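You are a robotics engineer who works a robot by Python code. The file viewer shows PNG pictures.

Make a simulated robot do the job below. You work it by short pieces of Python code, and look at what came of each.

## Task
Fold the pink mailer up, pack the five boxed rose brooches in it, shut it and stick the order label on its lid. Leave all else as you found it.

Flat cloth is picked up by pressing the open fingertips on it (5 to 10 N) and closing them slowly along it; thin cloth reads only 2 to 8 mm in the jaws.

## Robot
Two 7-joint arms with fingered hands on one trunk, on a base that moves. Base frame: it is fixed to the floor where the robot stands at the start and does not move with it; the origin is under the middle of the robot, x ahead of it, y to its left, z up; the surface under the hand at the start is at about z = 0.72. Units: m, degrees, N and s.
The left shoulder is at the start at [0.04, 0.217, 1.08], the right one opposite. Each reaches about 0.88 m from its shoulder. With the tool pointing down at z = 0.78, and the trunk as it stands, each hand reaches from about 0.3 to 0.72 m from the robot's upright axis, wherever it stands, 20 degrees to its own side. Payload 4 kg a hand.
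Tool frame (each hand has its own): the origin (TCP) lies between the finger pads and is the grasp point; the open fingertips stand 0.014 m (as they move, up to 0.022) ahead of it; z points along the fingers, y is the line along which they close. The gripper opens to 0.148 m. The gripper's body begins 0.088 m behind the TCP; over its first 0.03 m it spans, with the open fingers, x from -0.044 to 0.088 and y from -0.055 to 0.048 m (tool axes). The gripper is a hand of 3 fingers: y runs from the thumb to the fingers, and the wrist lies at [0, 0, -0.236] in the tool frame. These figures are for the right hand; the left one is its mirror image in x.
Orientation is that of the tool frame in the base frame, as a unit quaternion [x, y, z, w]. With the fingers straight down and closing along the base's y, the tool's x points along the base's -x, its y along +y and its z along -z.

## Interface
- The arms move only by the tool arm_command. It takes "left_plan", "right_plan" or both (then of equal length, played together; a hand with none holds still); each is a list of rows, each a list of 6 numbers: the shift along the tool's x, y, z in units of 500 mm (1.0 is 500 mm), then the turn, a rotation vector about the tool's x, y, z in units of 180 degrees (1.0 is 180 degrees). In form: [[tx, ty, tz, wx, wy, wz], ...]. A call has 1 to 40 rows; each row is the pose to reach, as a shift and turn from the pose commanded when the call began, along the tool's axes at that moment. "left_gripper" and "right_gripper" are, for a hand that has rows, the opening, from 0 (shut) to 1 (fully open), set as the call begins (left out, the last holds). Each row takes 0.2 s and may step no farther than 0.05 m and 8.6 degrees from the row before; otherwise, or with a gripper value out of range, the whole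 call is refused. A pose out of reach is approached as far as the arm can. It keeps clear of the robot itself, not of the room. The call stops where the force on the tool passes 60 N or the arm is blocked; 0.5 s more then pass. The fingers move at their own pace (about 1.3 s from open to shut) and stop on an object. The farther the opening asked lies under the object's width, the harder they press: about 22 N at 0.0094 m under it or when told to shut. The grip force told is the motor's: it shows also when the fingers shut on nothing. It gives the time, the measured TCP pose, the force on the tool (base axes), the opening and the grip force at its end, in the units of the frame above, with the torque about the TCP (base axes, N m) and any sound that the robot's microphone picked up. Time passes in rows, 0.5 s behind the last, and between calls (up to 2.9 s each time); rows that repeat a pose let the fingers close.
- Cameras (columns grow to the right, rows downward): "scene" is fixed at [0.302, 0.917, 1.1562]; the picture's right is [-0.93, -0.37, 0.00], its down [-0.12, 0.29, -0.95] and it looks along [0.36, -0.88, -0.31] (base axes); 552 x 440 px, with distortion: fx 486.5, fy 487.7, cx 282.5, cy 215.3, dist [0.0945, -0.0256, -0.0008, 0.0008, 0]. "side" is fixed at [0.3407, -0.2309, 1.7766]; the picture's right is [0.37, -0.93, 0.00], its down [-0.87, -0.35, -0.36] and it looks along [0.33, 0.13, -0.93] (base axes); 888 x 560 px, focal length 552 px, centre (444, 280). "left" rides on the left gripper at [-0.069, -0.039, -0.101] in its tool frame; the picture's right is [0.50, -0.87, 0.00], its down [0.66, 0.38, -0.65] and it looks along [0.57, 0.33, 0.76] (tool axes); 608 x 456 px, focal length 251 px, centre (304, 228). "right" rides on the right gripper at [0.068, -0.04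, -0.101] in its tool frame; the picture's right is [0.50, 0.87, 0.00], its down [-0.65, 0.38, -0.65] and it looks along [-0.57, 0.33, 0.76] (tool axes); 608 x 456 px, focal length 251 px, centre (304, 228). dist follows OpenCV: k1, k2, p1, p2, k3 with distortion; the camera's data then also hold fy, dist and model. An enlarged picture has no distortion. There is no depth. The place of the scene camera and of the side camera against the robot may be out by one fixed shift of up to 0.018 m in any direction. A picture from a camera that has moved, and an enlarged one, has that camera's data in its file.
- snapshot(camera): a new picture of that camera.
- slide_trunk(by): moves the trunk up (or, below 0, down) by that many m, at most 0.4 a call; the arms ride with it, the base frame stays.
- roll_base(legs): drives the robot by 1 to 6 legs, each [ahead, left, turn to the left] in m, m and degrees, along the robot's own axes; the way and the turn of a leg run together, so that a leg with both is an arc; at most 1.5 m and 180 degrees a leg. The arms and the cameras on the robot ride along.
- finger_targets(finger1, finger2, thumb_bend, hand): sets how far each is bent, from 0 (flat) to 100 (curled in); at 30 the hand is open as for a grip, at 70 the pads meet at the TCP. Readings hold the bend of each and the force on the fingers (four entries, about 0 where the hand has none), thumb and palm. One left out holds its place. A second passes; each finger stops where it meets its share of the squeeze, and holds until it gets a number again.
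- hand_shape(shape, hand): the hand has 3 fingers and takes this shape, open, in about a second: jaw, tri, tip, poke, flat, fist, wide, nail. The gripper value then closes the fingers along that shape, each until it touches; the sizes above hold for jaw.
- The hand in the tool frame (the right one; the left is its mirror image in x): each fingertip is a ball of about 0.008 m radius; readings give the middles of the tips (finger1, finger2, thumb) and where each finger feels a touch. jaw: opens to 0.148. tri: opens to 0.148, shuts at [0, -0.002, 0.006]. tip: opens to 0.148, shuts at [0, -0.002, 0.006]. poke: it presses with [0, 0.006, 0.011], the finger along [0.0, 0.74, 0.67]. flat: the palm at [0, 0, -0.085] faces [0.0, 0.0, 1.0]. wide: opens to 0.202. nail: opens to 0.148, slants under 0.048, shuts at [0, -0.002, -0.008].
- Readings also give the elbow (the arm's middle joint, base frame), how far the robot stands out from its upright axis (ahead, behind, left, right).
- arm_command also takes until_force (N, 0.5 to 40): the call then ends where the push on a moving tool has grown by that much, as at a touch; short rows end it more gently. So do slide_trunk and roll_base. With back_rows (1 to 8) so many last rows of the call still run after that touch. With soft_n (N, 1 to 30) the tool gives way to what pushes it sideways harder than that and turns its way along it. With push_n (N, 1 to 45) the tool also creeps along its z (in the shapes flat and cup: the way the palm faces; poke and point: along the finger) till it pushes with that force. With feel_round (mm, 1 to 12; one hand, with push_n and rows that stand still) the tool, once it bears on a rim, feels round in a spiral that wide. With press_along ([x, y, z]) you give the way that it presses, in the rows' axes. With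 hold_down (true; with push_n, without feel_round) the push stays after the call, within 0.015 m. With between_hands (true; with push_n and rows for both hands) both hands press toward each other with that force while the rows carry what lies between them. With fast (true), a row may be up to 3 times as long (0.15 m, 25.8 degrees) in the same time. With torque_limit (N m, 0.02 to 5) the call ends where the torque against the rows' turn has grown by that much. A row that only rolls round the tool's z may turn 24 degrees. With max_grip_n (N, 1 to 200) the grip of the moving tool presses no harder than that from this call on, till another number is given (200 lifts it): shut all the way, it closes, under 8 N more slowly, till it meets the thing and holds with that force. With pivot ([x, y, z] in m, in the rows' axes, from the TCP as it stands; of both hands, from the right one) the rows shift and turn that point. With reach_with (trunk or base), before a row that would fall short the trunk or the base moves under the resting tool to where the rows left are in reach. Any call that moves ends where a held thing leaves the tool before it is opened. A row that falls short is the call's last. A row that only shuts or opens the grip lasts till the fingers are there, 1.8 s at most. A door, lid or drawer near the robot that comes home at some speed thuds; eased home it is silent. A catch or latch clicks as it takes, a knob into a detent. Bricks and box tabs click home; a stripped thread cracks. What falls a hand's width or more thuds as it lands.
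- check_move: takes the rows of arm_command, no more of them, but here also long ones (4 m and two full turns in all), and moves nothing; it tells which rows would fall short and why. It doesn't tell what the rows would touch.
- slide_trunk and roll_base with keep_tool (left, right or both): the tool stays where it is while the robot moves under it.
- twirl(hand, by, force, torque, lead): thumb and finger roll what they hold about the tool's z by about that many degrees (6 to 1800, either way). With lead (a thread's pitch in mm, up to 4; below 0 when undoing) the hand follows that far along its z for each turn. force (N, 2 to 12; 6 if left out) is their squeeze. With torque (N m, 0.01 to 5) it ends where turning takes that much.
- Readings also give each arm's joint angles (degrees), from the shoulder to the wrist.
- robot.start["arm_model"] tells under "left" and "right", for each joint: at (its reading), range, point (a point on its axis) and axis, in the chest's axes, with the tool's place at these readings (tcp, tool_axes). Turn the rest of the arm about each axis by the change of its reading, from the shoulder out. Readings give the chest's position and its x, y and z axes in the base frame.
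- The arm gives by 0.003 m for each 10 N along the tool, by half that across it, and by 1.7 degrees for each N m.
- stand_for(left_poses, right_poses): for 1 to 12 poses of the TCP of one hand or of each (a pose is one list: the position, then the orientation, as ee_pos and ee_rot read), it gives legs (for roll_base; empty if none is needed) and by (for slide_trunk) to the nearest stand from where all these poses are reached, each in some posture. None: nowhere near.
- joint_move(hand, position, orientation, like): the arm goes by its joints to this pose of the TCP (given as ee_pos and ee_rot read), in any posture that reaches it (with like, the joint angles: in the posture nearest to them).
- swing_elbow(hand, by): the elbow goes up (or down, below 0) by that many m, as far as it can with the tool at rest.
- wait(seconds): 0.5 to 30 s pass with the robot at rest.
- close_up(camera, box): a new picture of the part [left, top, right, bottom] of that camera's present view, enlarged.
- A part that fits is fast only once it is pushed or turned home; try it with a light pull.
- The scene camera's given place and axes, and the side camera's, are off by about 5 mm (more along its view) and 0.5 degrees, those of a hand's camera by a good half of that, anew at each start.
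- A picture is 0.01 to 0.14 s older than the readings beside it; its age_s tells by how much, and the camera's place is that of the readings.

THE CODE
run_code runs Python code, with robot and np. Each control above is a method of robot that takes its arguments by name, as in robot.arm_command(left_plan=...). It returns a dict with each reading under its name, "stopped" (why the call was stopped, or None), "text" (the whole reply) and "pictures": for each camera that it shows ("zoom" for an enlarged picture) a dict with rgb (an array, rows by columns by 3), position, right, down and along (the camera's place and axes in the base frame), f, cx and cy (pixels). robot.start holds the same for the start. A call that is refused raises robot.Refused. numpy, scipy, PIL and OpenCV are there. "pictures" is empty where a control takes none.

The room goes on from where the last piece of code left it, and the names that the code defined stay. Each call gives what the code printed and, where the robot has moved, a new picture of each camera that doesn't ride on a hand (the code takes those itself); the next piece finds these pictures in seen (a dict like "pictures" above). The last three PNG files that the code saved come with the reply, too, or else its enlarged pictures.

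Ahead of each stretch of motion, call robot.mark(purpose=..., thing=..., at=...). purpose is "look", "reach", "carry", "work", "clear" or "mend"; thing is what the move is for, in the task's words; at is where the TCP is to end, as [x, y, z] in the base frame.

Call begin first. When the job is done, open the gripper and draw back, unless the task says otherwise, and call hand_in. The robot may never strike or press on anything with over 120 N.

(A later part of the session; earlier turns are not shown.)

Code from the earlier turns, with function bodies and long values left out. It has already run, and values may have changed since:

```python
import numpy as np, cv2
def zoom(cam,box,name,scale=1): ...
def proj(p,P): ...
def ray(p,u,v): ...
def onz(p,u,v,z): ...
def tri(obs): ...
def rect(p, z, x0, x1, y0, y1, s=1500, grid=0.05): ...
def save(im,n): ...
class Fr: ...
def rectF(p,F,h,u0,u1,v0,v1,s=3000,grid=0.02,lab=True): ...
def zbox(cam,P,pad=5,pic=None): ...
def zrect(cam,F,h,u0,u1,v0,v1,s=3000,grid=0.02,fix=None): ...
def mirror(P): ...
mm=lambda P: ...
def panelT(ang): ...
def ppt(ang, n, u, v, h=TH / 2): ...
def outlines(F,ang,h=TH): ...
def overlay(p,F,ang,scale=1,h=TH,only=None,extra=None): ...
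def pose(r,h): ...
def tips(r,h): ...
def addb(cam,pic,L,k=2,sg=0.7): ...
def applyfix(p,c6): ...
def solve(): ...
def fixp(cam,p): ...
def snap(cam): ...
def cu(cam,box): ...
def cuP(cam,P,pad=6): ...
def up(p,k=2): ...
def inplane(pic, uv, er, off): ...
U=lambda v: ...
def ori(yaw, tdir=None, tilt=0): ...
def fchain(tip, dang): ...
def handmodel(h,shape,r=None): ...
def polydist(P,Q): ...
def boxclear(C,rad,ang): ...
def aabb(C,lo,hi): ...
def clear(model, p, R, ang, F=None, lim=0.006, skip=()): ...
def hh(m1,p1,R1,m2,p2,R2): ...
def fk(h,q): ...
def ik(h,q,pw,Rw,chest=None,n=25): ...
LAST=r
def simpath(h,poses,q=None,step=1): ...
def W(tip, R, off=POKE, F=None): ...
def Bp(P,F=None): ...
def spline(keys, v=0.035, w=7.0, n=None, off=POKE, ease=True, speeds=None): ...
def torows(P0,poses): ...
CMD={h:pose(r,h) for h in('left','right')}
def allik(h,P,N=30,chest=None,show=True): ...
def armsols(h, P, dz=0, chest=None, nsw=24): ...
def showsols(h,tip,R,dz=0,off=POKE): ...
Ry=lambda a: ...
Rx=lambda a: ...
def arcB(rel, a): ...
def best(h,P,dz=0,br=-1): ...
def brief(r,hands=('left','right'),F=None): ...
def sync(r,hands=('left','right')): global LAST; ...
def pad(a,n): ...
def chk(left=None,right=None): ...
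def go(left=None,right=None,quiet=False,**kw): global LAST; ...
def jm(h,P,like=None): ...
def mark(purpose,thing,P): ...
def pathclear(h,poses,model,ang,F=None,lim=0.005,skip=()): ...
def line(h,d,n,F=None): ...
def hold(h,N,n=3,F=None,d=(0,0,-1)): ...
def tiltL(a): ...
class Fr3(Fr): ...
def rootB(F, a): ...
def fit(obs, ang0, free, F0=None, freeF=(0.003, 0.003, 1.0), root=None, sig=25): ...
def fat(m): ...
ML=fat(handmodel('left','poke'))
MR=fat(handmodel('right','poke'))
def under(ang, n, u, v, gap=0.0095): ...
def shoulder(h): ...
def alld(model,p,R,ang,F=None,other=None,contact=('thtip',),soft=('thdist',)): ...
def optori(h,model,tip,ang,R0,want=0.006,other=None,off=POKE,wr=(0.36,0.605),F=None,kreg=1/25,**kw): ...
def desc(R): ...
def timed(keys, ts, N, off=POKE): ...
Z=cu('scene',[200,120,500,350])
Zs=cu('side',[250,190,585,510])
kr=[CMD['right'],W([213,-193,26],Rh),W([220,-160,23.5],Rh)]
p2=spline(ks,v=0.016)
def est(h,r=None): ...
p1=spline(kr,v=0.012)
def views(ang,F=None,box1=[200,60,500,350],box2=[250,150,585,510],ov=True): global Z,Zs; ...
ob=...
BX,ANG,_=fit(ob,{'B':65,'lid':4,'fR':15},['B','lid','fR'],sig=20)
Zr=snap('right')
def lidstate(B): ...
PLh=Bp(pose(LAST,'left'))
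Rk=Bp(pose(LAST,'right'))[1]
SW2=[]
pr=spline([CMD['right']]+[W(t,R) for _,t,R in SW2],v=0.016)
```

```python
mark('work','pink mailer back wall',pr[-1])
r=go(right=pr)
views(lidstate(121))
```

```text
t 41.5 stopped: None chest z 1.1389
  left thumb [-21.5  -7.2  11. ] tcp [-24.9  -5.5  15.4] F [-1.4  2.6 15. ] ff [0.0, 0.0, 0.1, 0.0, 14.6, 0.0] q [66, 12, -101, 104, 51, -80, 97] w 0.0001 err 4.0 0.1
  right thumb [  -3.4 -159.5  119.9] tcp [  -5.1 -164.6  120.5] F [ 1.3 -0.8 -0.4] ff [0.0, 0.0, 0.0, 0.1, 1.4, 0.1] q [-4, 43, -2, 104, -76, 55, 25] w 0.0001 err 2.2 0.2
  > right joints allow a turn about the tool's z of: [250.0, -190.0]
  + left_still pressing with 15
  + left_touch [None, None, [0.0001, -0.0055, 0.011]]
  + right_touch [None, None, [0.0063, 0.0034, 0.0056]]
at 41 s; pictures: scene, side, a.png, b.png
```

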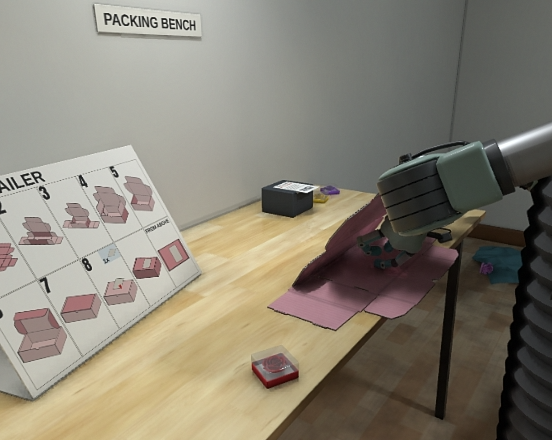

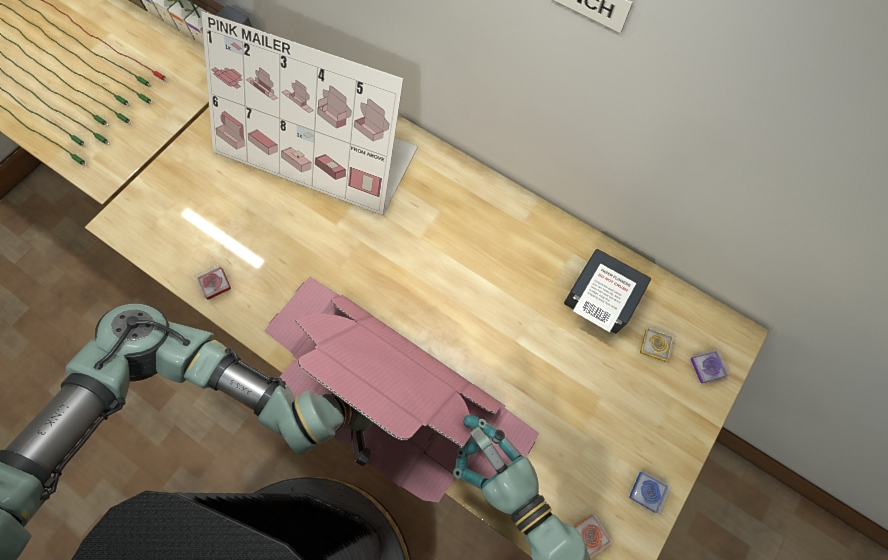

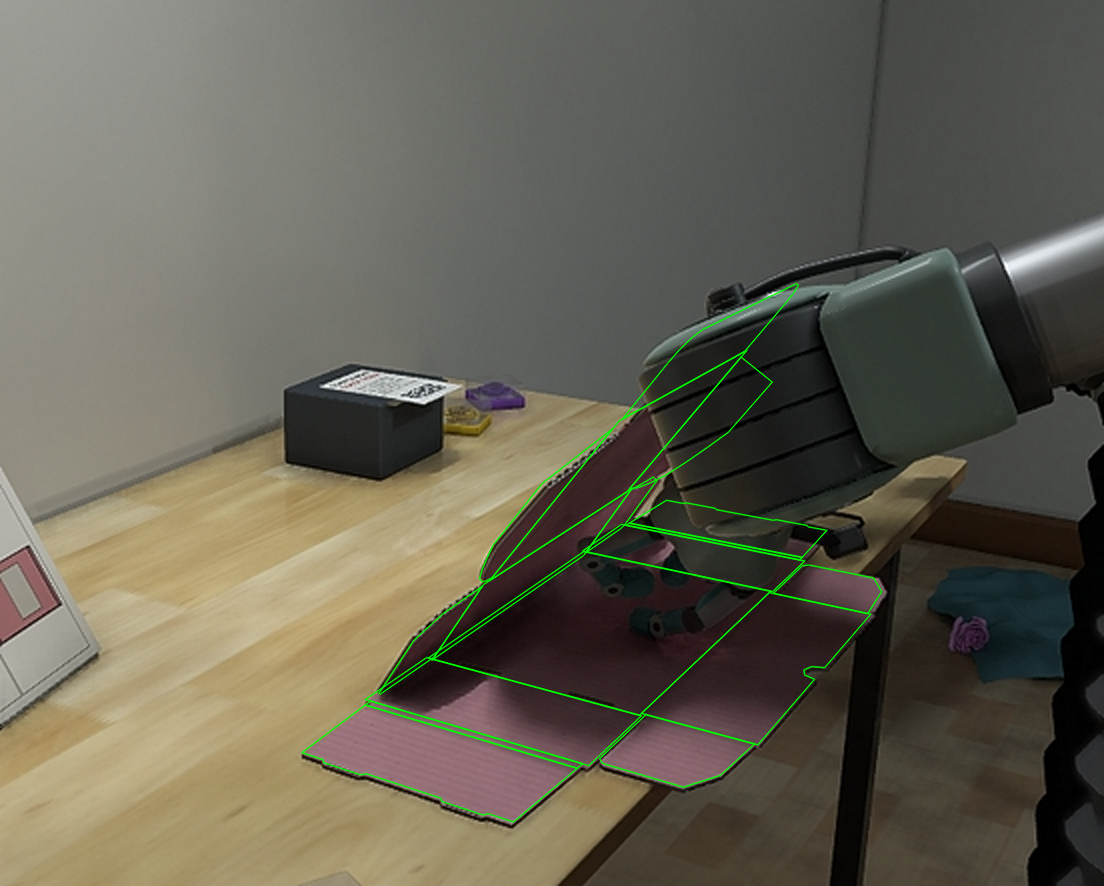

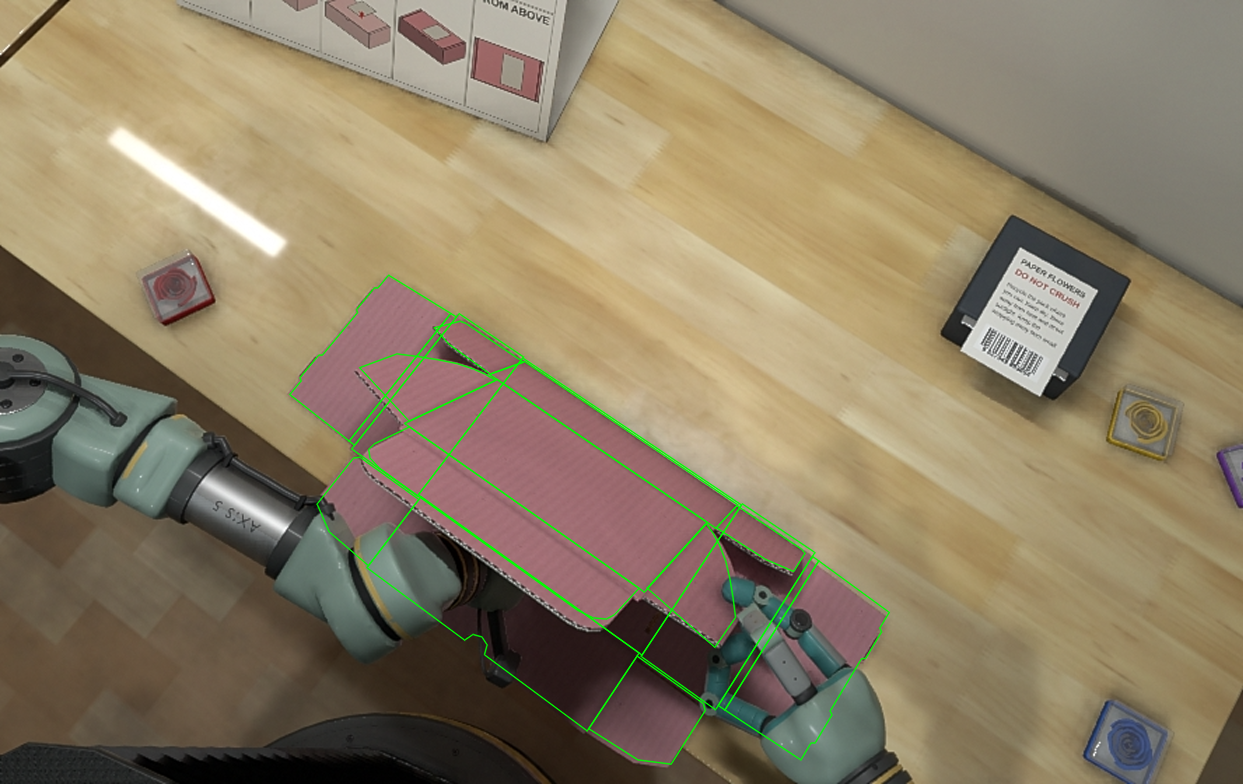

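```python
print(LAST['right_elbow'],LAST['left_elbow'])
CMD['right']=est('right')
kr=[CMD['right'],W(SW2[2][1],SW2[2][2]),W(SW2[1][1],SW2[1][2]),W(SW2[0][1]+[2,0,0],SW2[0][2])]
pr=spline(kr,v=0.02)
mark('clear','pink mailer back wall',pr[-1])
r=go(right=pr)
views({'B':90})
```

```text
[0.0511, -0.4688, 0.8735] [0.3665, 0.2655, 0.983]
t 44.0 stopped: None chest z 1.1386
  left thumb [-21.9  -6.1  10.6] tcp [-24.8  -5.4  15.5] F [-0.3  1.  14.1] ff [0.0, 0.0, 0.1, 0.0, 14.7, 0.0] q [66, 12, -101, 104, 51, -81, 97] w 0.0001 err 4.1 0.1
  right thumb [  86.4 -158.6  145.4] tcp [  85.  -163.7  146.5] F [ 0.1 -0.3 -0.3] ff [0.0, 0.0, 0.0, 0.0, 0.5, 0.0] q [20, 47, -15, 88, -80, 64, 44] w 0.0001 err 3.5 0.1
  > right joints allow a turn about the tool's z of: [130.0, -210.0]
  + left_still pressing with 15
  + left_touch [None, None, [0.0005, -0.0052, 0.0105]]
  + right_touch [None, None, [0.006, 0.0048, 0.0042]]
at 44 s; pictures: scene, side, a.png, b.png
```

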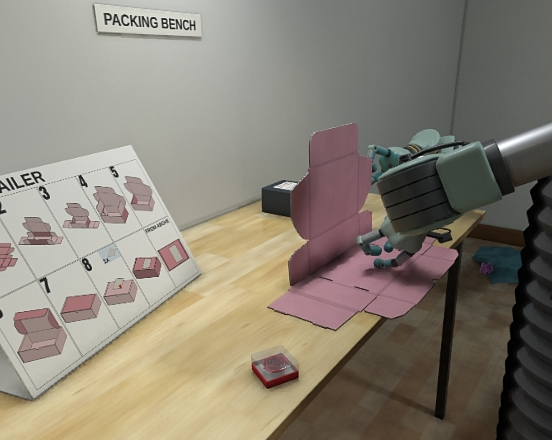

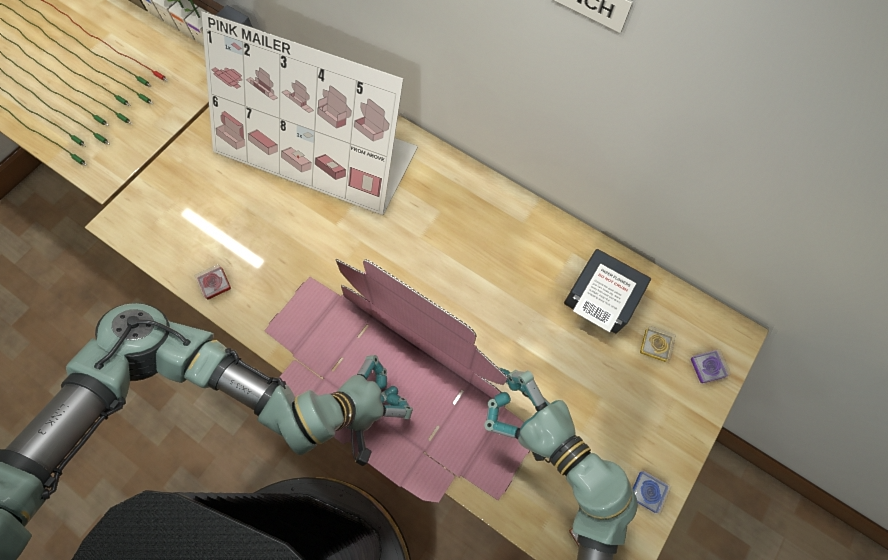

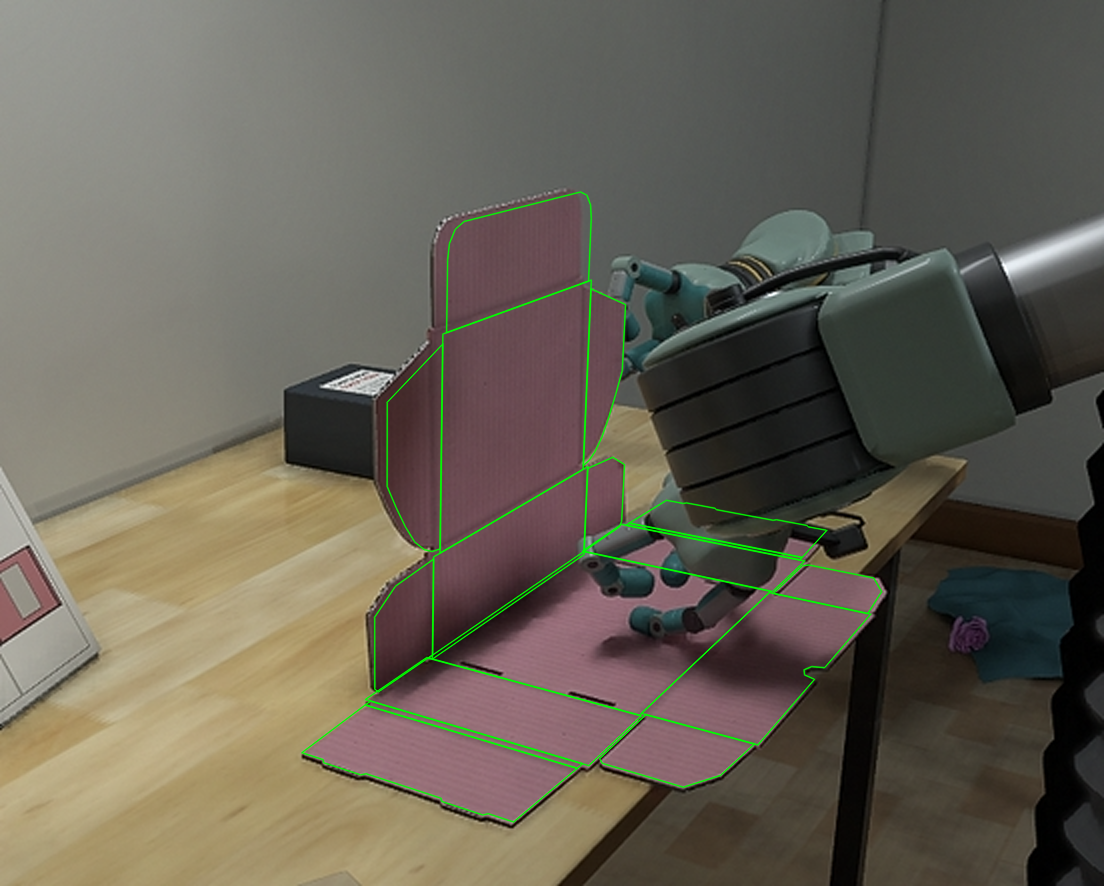

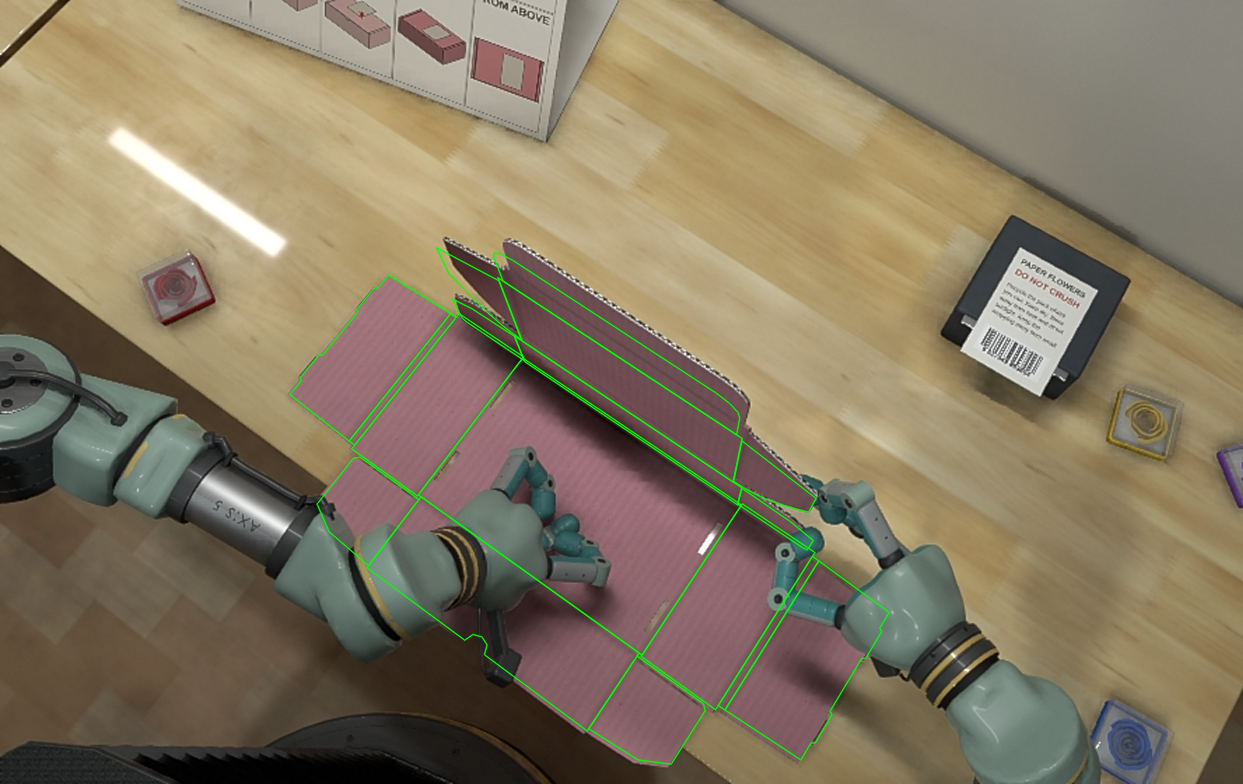

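```python
CMD['right']=est('right'); Rk=Bp(CMD['right'])[1]
kr=[CMD['right'],W([122,-162,138],Rk),W([138,-178,132],Rk),W([132,-215,128],Rk)]
pr=spline(kr,v=0.02)
mark('clear','pink mailer back wall',pr[-1])
r=go(right=pr)
mark('reach','pink mailer front wall',BX.w([-0.175,-0.08,0.04]))
r=robot.slide_trunk(by=0.09); sync(r); brief(r)
r=robot.hand_shape(shape='jaw',hand='left'); sync(r)
views({'B':68},ov=False)
```

```text
t 46.1 stopped: None chest z 1.1386
  left thumb [-21.6  -6.2  10.8] tcp [-24.4  -5.6  15.7] F [ 0.2  0.5 14.6] ff [0.0, 0.0, 0.0, 0.0, 15.1, 0.0] q [66, 12, -101, 104, 51, -81, 97] w 0.0001 err 4.5 0.1
  right thumb [ 134.9 -217.8  123.3] tcp [ 133.6 -222.9  124.4] F [ 0.2 -0.2 -0.3] ff [0.1, 0.0, 0.1, 0.1, 0.0, 0.1] q [30, 46, -19, 64, -77, 78, 25] w 0.0001 err 3.7 0.0
  > right joints allow a turn about the tool's z of: [150.0, -190.0]
  + left_still pressing with 15
  + left_touch [None, None, [-0.0001, -0.0065, 0.011]]
t 47.9 stopped: None chest z 1.2266
  left thumb [-23.3  -5.4  93.2] tcp [-26.2  -4.7  98.1] F [-1.   0.7  0.1] ff [0.0, 0.0, 0.1, 0.1, 0.0, 0.0] q [65, 12, -102, 104, 51, -80, 97] w 0.0001 err 0.0 0.0
  right thumb [ 135.6 -216.7  212.7] tcp [ 134.2 -221.8  213.8] F [-0.7 -0.9  0.8] ff [0.0, 0.1, 0.1, 0.1, 0.1, 0.1] q [29, 46, -18, 65, -78, 78, 25] w 0.0001 err 0.0 0.0
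at 49 s; pictures: scene, side, a.png, b.png
```

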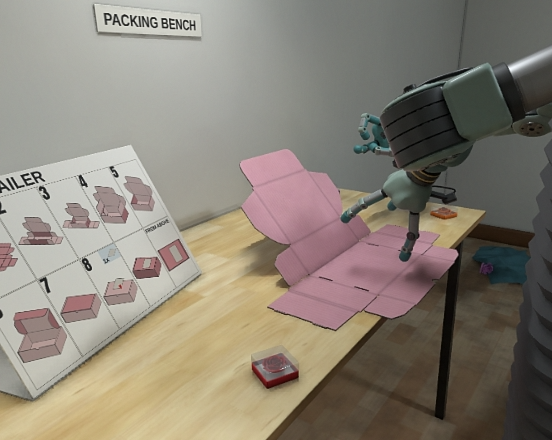

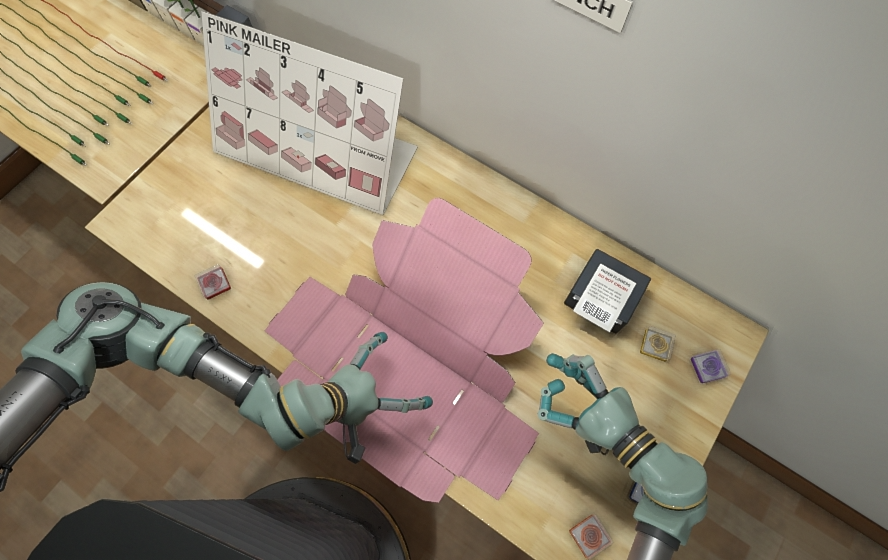

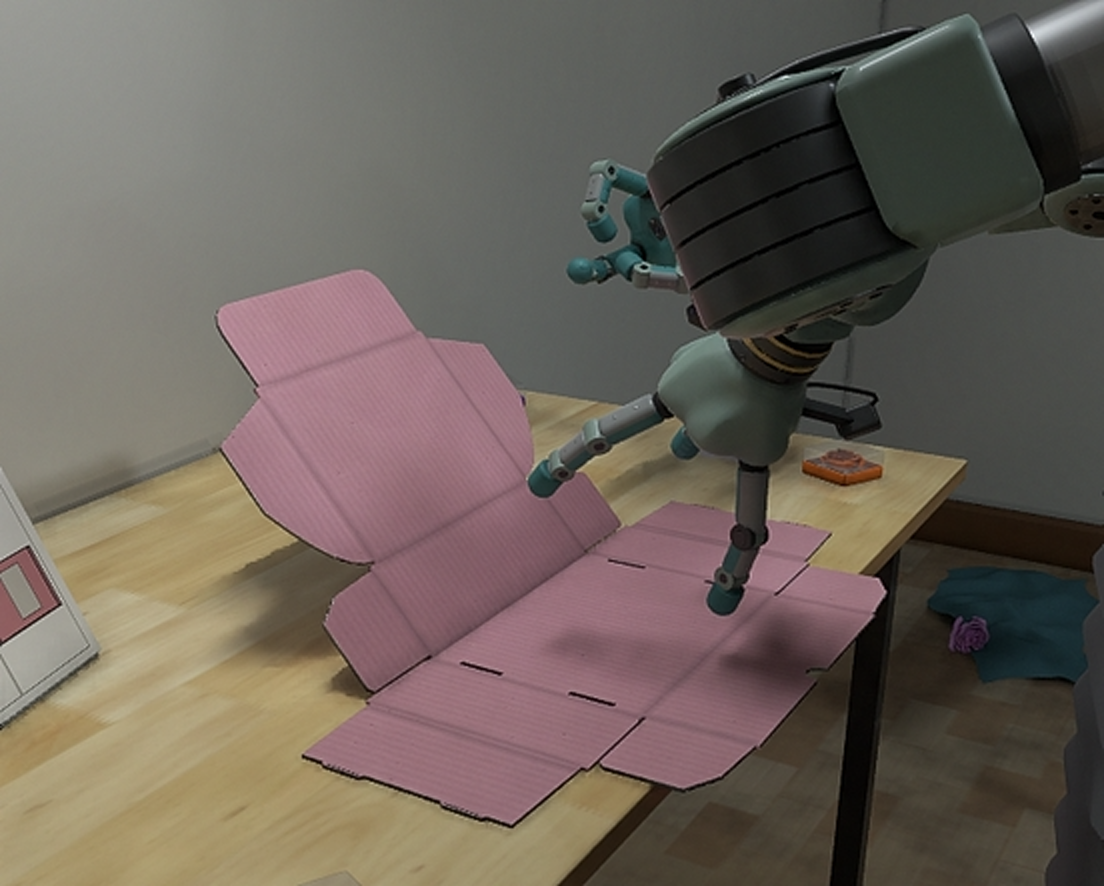

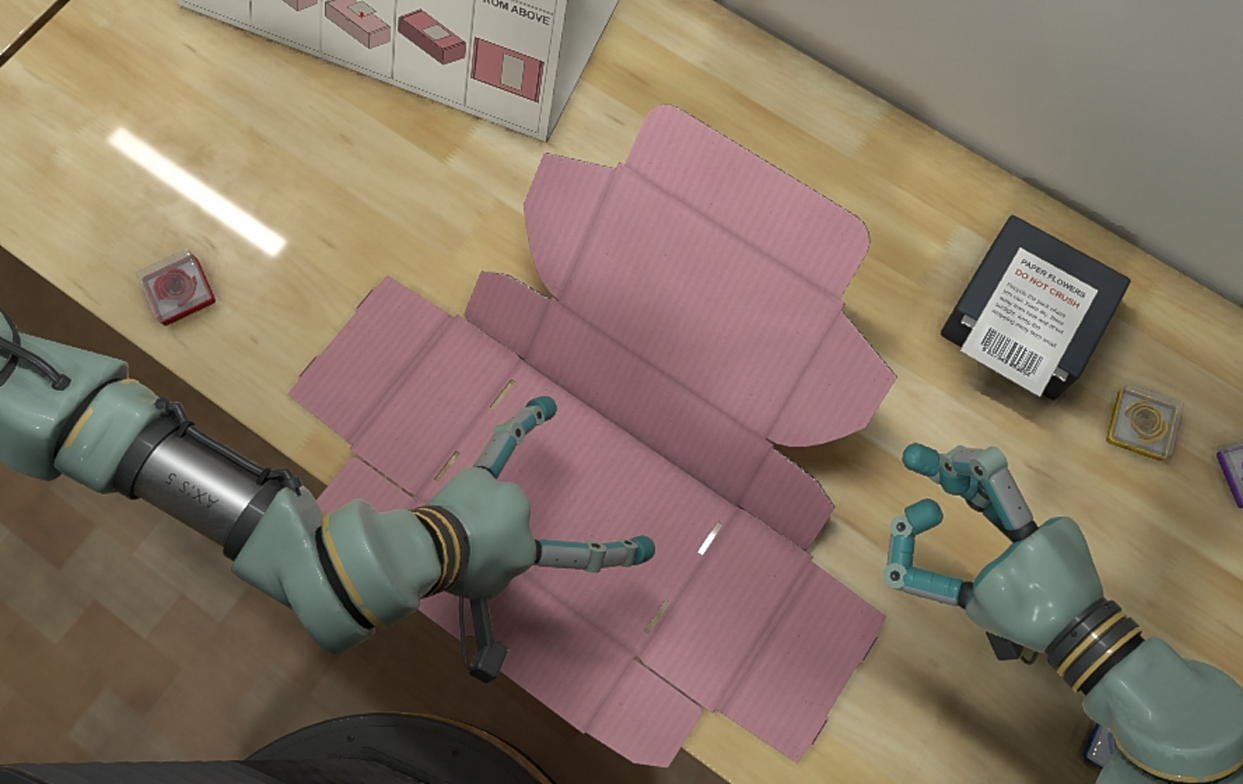

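```python
ob=[(Z,2,'iL',70.5,273.8,3,302,754),(Z,2,'iL',-70.5,273.8,3,511,823),(Z,2,'fL',268.7,174,3,222,448),(Z,2,'eBL',132.7,188.3,3,325,626),(Z,2,'lid',298.5,108.7,3,257,390),(Z,2,'lid',298.5,-108.7,3,419,331),(Z,2,'fR',268.7,-174,3,485,346),
    (Zs,1.4,'iR',-70.5,-273.8,3,801,761),(Zs,1.4,'iL',-70.5,273.8,3,290,395),(Zs,1.4,'fL',268.7,174,3,545,155),(Zs,1.4,'lid',298.5,-108.7,3,844,304),(Zs,1.4,'fR',268.7,-174,3,896,377),(Zs,1.4,'eBL',132.7,188.3,3,482,273)]
BX,ANG,_=fit(ob,{'B':47,'lid':0,'fR':0},['B','lid','fR'],sig=20)
print(LAST['left_fingertips'])
```

```text
shift [-0.8 -0.4  0. ] turn -0.14 {'B': 46.7, 'lid': 0.8, 'fR': 2.5} res mm [0.4, -1.0, 1.7, -0.6, -0.1, -0.5, -0.1, -1.2, -0.1, -0.1, 0.7, 1.3, -1.9, -1.1, -0.7, 0.6, -0.1, -0.1, -0.6, -0.6, -0.3, -0.6, 0.0, 0.5, 0.4, -0.9]
[[-0.0665, 0.0385, 0.0069], [0.0677, 0.0394, 0.0063], [0.0001, -0.0805, 0.006]]
at 49 s; pictures: none, as the robot has not moved
```

```python
def fing(h,r_): return fat(handmodel(h,'jaw',r_))
TCP0=np.zeros(3)
def ls(B,v): 
    k=np.clip((B-47)/75,0,1); return {'B':B,'lid':1+3*k,'fR':(2.5+18*k)*np.clip((abs(v)-108.7)/50,0,1)}
def lidtip(B,ub,v): 
    a=ls(B,v); return a,under(a,'fR' if abs(v)>108.7 else 'lid',ub,v)
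MLh=fing('left',0.036)
PLside=W([-15,232,3+9.5+12],ori(60),TCP0)
print(clear(MLh,*Bp(PLside),{'B':130},lim=0.03),best('left',W([-15,232,25],ori(-30),TCP0)),best('left',W([-15,232,25],ori(-150),TCP0)),best('left',W([-15,232,25],ori(-90),TCP0)))
SW3=[]
for B,ub,v,psi,yw,t in ((47,222,-160,30,72,58),(65,222,-160,30,78,64),(85,222,-160,25,84,68),(105,222,-159,15,88,68),(122,218,-152,5,88,64),(138,210,-132,0,85,56),(152,202,-110,0,80,46),(162,198,-98,0,76,38),(170,196,-94,0,74,34)):
    a,tip=lidtip(B,ub,v)
    R=optori('right',MR,tip,a,Ry(-psi)@ori(yw,yw,t),want=0.004,wr=(0.36,0.615),kreg=1/8); P=W(tip,R); SW3.append((B,tip,R))
    print(B,tip.round(),desc(R),clear(MR,*Bp(P),a,lim=0.005,skip=('thtip',)),best('right',P,0,1))
```

```text
{'oL:thmid': 21.3, 'oL:f1tip': 28.6, 'oL:thtip': 1.2, 'oL:thdist': 5.5, 'sL:f1tip': 22.3, 'sL:thdist': 4.7, 'sL:f1dist': 24.1, 'sL:thtip': -0.5, 'sL:thmid': 21.2, 'iL:f1tip': -0.5, 'iL:thdist': 4.7, 'iL:f1mid': 21.2, 'iL:f2tip': -0.5, 'iL:f2dist': 4.7, 'iL:f1dist': 4.7, 'iL:thtip': -0.5, 'iL:thmid': 21.4, 'iL:f2mid': 21.2, 'fL:thprox': 20.0, 'fL:palm': 9.2, 'table:f1tip': 2.5, 'table:thdist': 7.7, 'table:f1mid': 24.2, 'table:f2tip': 2.5, 'table:f2dist': 7.7, 'table:f1dist': 7.7, 'table:thtip': 2.5, 'table:thmid': 24.2, 'table:f2mid': 24.2} ([67, 23, -96, 71, 97, -82, 33], 46) ([66, 23, -94, 71, 96, -83, -87], 46) ([68, 22, -98, 71, 98, -81, -27], 45)
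47 [ 181. -160.  103.] [89, 59, 71] {'fR:thdist': 1.1} ([42, 44, -62, 54, -32, 42, 32], 52)
65 [ 140. -161.  133.] [97, 67, 73] {'fR:thdist': 1.5} ([44, 50, -69, 62, -26, 48, 25], 60)
85 [  86. -161.  147.] [101, 75, 73] {'fR:thdist': 1.6} ([57, 57, -95, 71, -8, 51, 16], 52)
105 [  31. -160.  140.] [98, 82, 69] {'fR:thdist': 1.0} ([59, 61, -99, 80, -13, 50, 27], 48)
122 [  -5. -153.  117.] [94, 98, 65] {'fR:thdist': 0.7, 'fR:f1mid': 2.2, 'fR:f1dist': 4.3, 'fR:thmid': 3.6} ([60, 56, -100, 74, -32, 64, 46], 47)
138 [ -21. -134.   93.] [90, 89, 51] {'fR:thmid': 1.9, 'fR:thdist': 0.2} ([61, 61, -100, 94, -51, 34, 82], 47)
152 [ -32. -110.   67.] [84, 84, 38] {'lid:thdist': 2.1, 'fR:thmid': 1.6, 'fR:thdist': 0.1} ([62, 57, -100, 103, -99, 31, 137], 35)
162 [-38. -98.  47.] [77, 77, 34] {'lid:thdist': 0.4, 'fR:thmid': 2.6, 'fR:thdist': 0.8} ([47, 54, -82, 106, -125, 44, 154], 18)
170 [-41. -94.  30.] [74, 74, 33] {'lid:thmid': 4.7, 'lid:thdist': 0.7, 'fR:thmid': 3.6, 'fR:thdist': 2.0} ([76, 47, -128, 105, -144, 19, -155], 17)
at 49 s; pictures: none, as the robot has not moved
```

```python
for i,(yw,t) in zip((6,7,8),((88,44),(88,41),(88,40))): SW3[i]=(SW3[i][0],SW3[i][1],ori(yw,yw,t))
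CMD['left']=est('left'); CMD['right']=est('right')
kl=[CMD['left'],W([-28,90,105],ori(-65,-40,24),TCP0),W([-18,215,85],ori(-130,-70,7),TCP0),W([-15,238,50],ori(-150),TCP0),W([-15,238,32],ori(-150),TCP0)]
pl=timed(kl,[0,7,15,19,21],21,TCP0)
B0,tip0,R0_=SW3[0]; nrm=np.array([np.sin(np.radians(47)),0,-np.cos(np.radians(47))])
kr=[CMD['right'],W(tip0+nrm*5+[-8,-50,25],R0_),W(tip0+nrm*5+[-4,-30,0],R0_),W(tip0+nrm*3,R0_)]
pr=timed(kr,[0,10,14,19],21)
print(pathclear('left',pl,fing('left',0.06),ANG,lim=0.008),pathclear('right',pr,MR,ANG))
print(chk(pl,pr))
ps=spline([kr[-1]]+[W(t,R) for _,t,R in SW3[1:]],v=0.017); print(len(ps))
print(chk(None,pr[1::2]+ps))
```

```text
{'oL:f2tip': (7.9, 20), 'iL:f1tip': (7.9, 20), 'iL:thtip': (7.9, 20)} {'fR:thdist': (3.1, 18), 'fR:thtip': (2.0, 18)}
every row is in reach
left fingertips at the last pose, as now bent (base frame): [[0.481, 0.203, 0.747], [0.523, 0.071, 0.747], [0.617, 0.173, 0.747]]
right fingertips at the last pose, as now bent (base frame): [[0.61, -0.297, 0.832], [0.633, -0.313, 0.848], [0.648, -0.284, 0.82]]
22
every row is in reach
right fingertips at the last pose, as now bent (base frame): [[0.422, -0.184, 0.783], [0.454, -0.193, 0.784], [0.442, -0.171, 0.748]]
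at 49 s; pictures: scene, side
```

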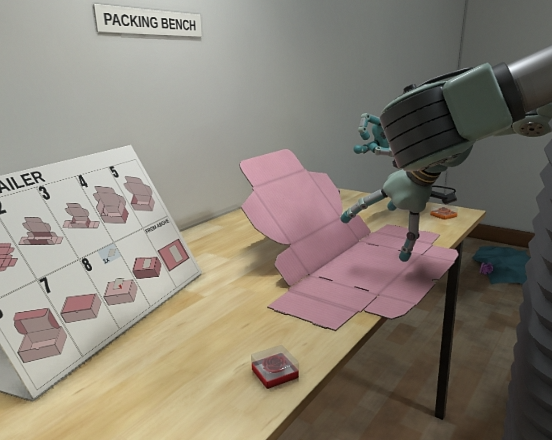

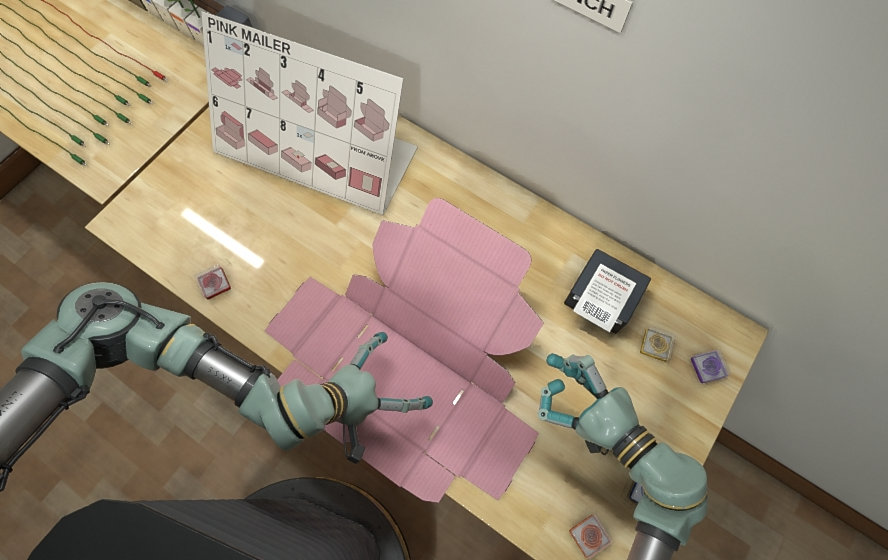

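```python
mark('reach','pink mailer side panel and lid flap',pl[-1])
r=go(pl,pr,left_gripper=0.38); print(r['left_fingertips'],r['left_bend'])
mark('work','pink mailer side panel',W([-15,238,24],ori(-150),TCP0))
r=go(left=line('left',[0,0,-14],7),until_force=5,quiet=True)
r=hold('left',20,n=5); print(r['left_fingertips'])
CMD['right']=est('right')
pr=spline([CMD['right']]+[W(t,R) for _,t,R in SW3[1:6]],v=0.018)
mark('work','pink mailer back wall',pr[-1])
r=go(right=pr)
views(ls(138,-132))
```

```text
t 54.4 stopped: None chest z 1.2293
  left thumb [ 12.8 255.   28.3] tcp [-17.5 237.3  34.8] F [-0.   0.2 -0.6] ff [0.0, 0.0, 0.0, 0.0, 0.1, 0.0] q [78, 21, -118, 74, 105, -66, -88] w 0.0568 err 3.8 0.3
  right thumb [ 182.9 -160.6  100.8] tcp [ 180.4 -165.2  102.3] F [-0.1 -0.9  0.2] ff [0.1, 0.1, 0.0, 0.0, 0.0, 0.0] q [29, 34, -21, 55, -82, 57, 47] w 0.0001 err 2.6 0.1
  > left joints allow a turn about the tool's z of: [80.0, -270.0]
  > right joints allow a turn about the tool's z of: [130.0, -220.0]
[[-0.0314, 0.0179, 0.0057], [0.0309, 0.018, 0.0057], [-0.0001, -0.0351, 0.0065]] [55.0, 55.0, 55.0]
t 57.8 stopped: None chest z 1.2302
  left thumb [ 15.3 252.9  12.6] tcp [-13.  236.5  17.8] F [-1.6  0.  19.2] ff [6.8, 7.1, 0.0, 0.0, 5.2, 0.0] q [76, 20, -117, 69, 105, -66, -91] w 0.0553 err 0.0 0.0
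  right thumb [ 182.4 -160.9  101.2] tcp [ 180.  -165.5  102.7] F [-0.1 -0.  -0.2] ff [0.0, 0.0, 0.1, 0.0, 0.1, 0.0] q [30, 33, -21, 55, -82, 58, 47] w 0.0001 err 3.1 0.2
  > left joints allow a turn about the tool's z of: [80.0, -270.0]
  + left_mean force [-1.78, 0.55, 15.33]
  + left_still pressing with 20
  + left_touch [[-0.0274, 0.0166, 0.0125], [0.0287, 0.0138, 0.014], [0.0012, -0.0354, 0.0145]]
  + right_mean force [-0.06, 0.13, -0.07]
[[-0.029, 0.0164, 0.0031], [0.0275, 0.0163, 0.0033], [0.0001, -0.0327, 0.0054]]
t 61.8 stopped: None chest z 1.2276
  left thumb [ 15.5 253.1  12.5] tcp [-12.8 236.7  17.8] F [-2.4 -0.9 19.1] ff [6.4, 4.6, 0.1, 0.1, 8.2, 0.0] q [76, 20, -116, 69, 105, -66, -91] w 0.0547 err 0.3 0.1
  right thumb [ -21.2 -135.4   89.7] tcp [ -21.3 -139.8   92.8] F [ 0.3 -2.1  2.5] ff [0.0, 0.0, 0.0, 0.0, 2.8, 0.0] q [21, 52, -37, 95, -99, 66, 95] w 0.0001 err 1.6 0.4
  > right joints allow a turn about the tool's z of: [80.0, -260.0]
  + left_still pressing with 20
  + left_touch [[-0.0281, 0.0173, 0.0133], [0.029, 0.0155, 0.0137], [0.0002, -0.0346, 0.0139]]
  + right_touch [None, None, [0.0054, -0.0039, 0.0133]]
at 62 s; pictures: scene, side, a.png, b.png
```

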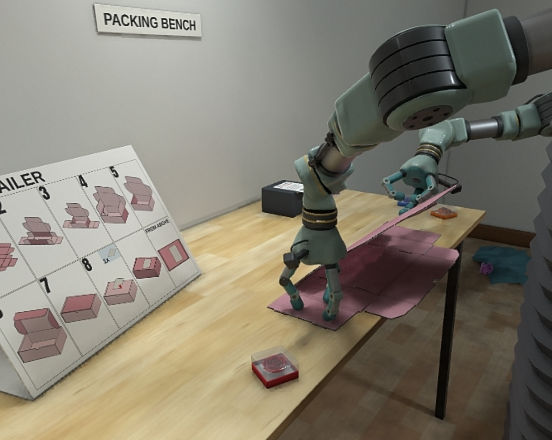

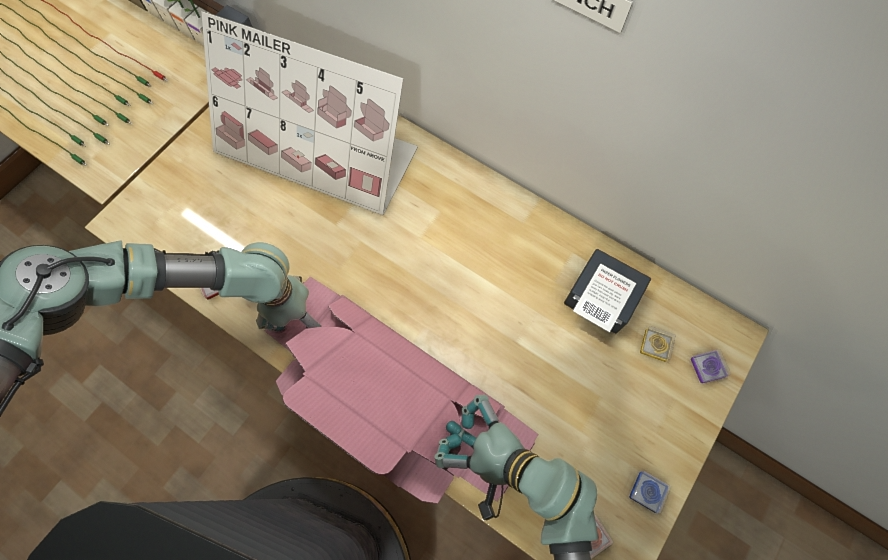

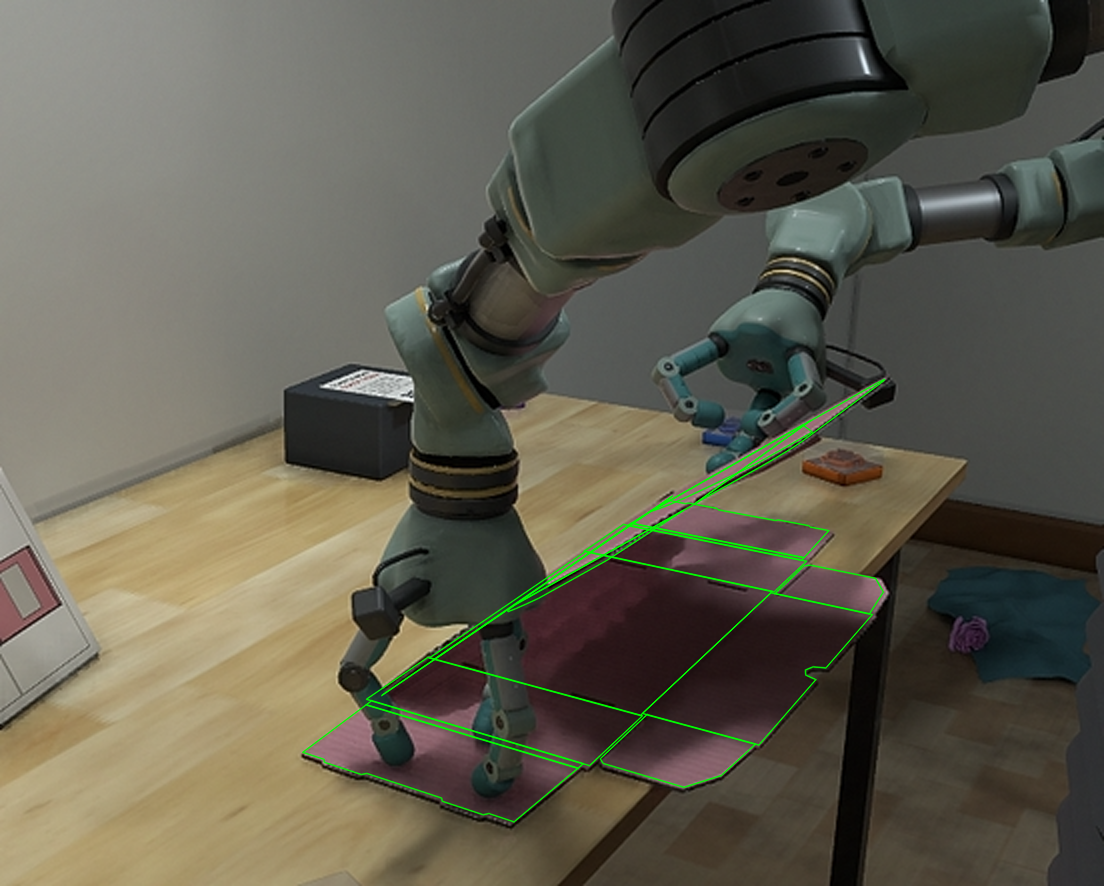

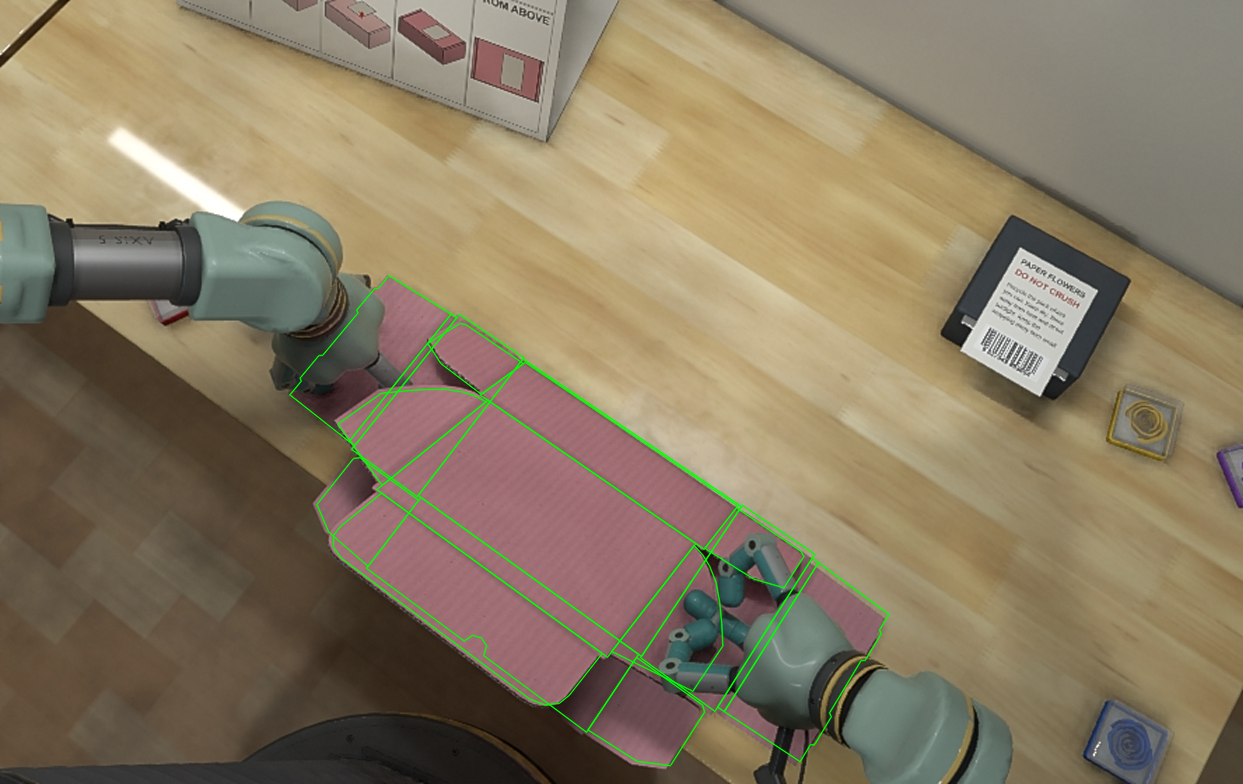

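```python
CMD['right']=est('right')
pr=spline([CMD['right']]+[W(t,R) for _,t,R in SW3[6:]],v=0.008)
mark('work','pink mailer back wall',pr[-1])
r=go(right=pr,until_force=6)
views(ls(170,-94),box1=[250,180,520,350],box2=[250,250,585,540])
```

```text
t 65.4 stopped: stopped in row 11 (right hand): the force on the tool changed by as much as was asked; the commanded pose now lies on the row's line, as far along as the tool got chest z 1.2267
  left thumb [ 15.6 253.2  12.6] tcp [-12.7 236.8  17.8] F [-1.1 -1.1 19.8] ff [6.7, 3.9, 0.1, 0.0, 8.1, 0.0] q [76, 20, -116, 69, 105, -66, -91] w 0.0546 err 0.4 0.1
  right thumb [-39.1 -98.7  45.1] tcp [ -39.1 -102.5   48.9] F [-0.3  1.7  4. ] ff [0.0, 0.1, 0.0, 0.0, 4.4, 0.0] q [24, 47, -44, 98, -117, 64, 112] w 0.0001 err 0.0 0.0
  > right joints allow a turn about the tool's z of: [100.0, -290.0]
  > stopped in row 11 (right hand): the force on the tool changed by as much as was asked; the commanded pose now lies on the row's line, as far along as the tool got
  + left_still pressing with 20
  + left_touch [[-0.0276, 0.0173, 0.0134], [0.0286, 0.0142, 0.0143], [-0.0014, -0.035, 0.0143]]
  + right_touch [None, None, [-0.0054, -0.0056, 0.0105]]
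at 65 s; pictures: scene, side, a.png, b.png
```

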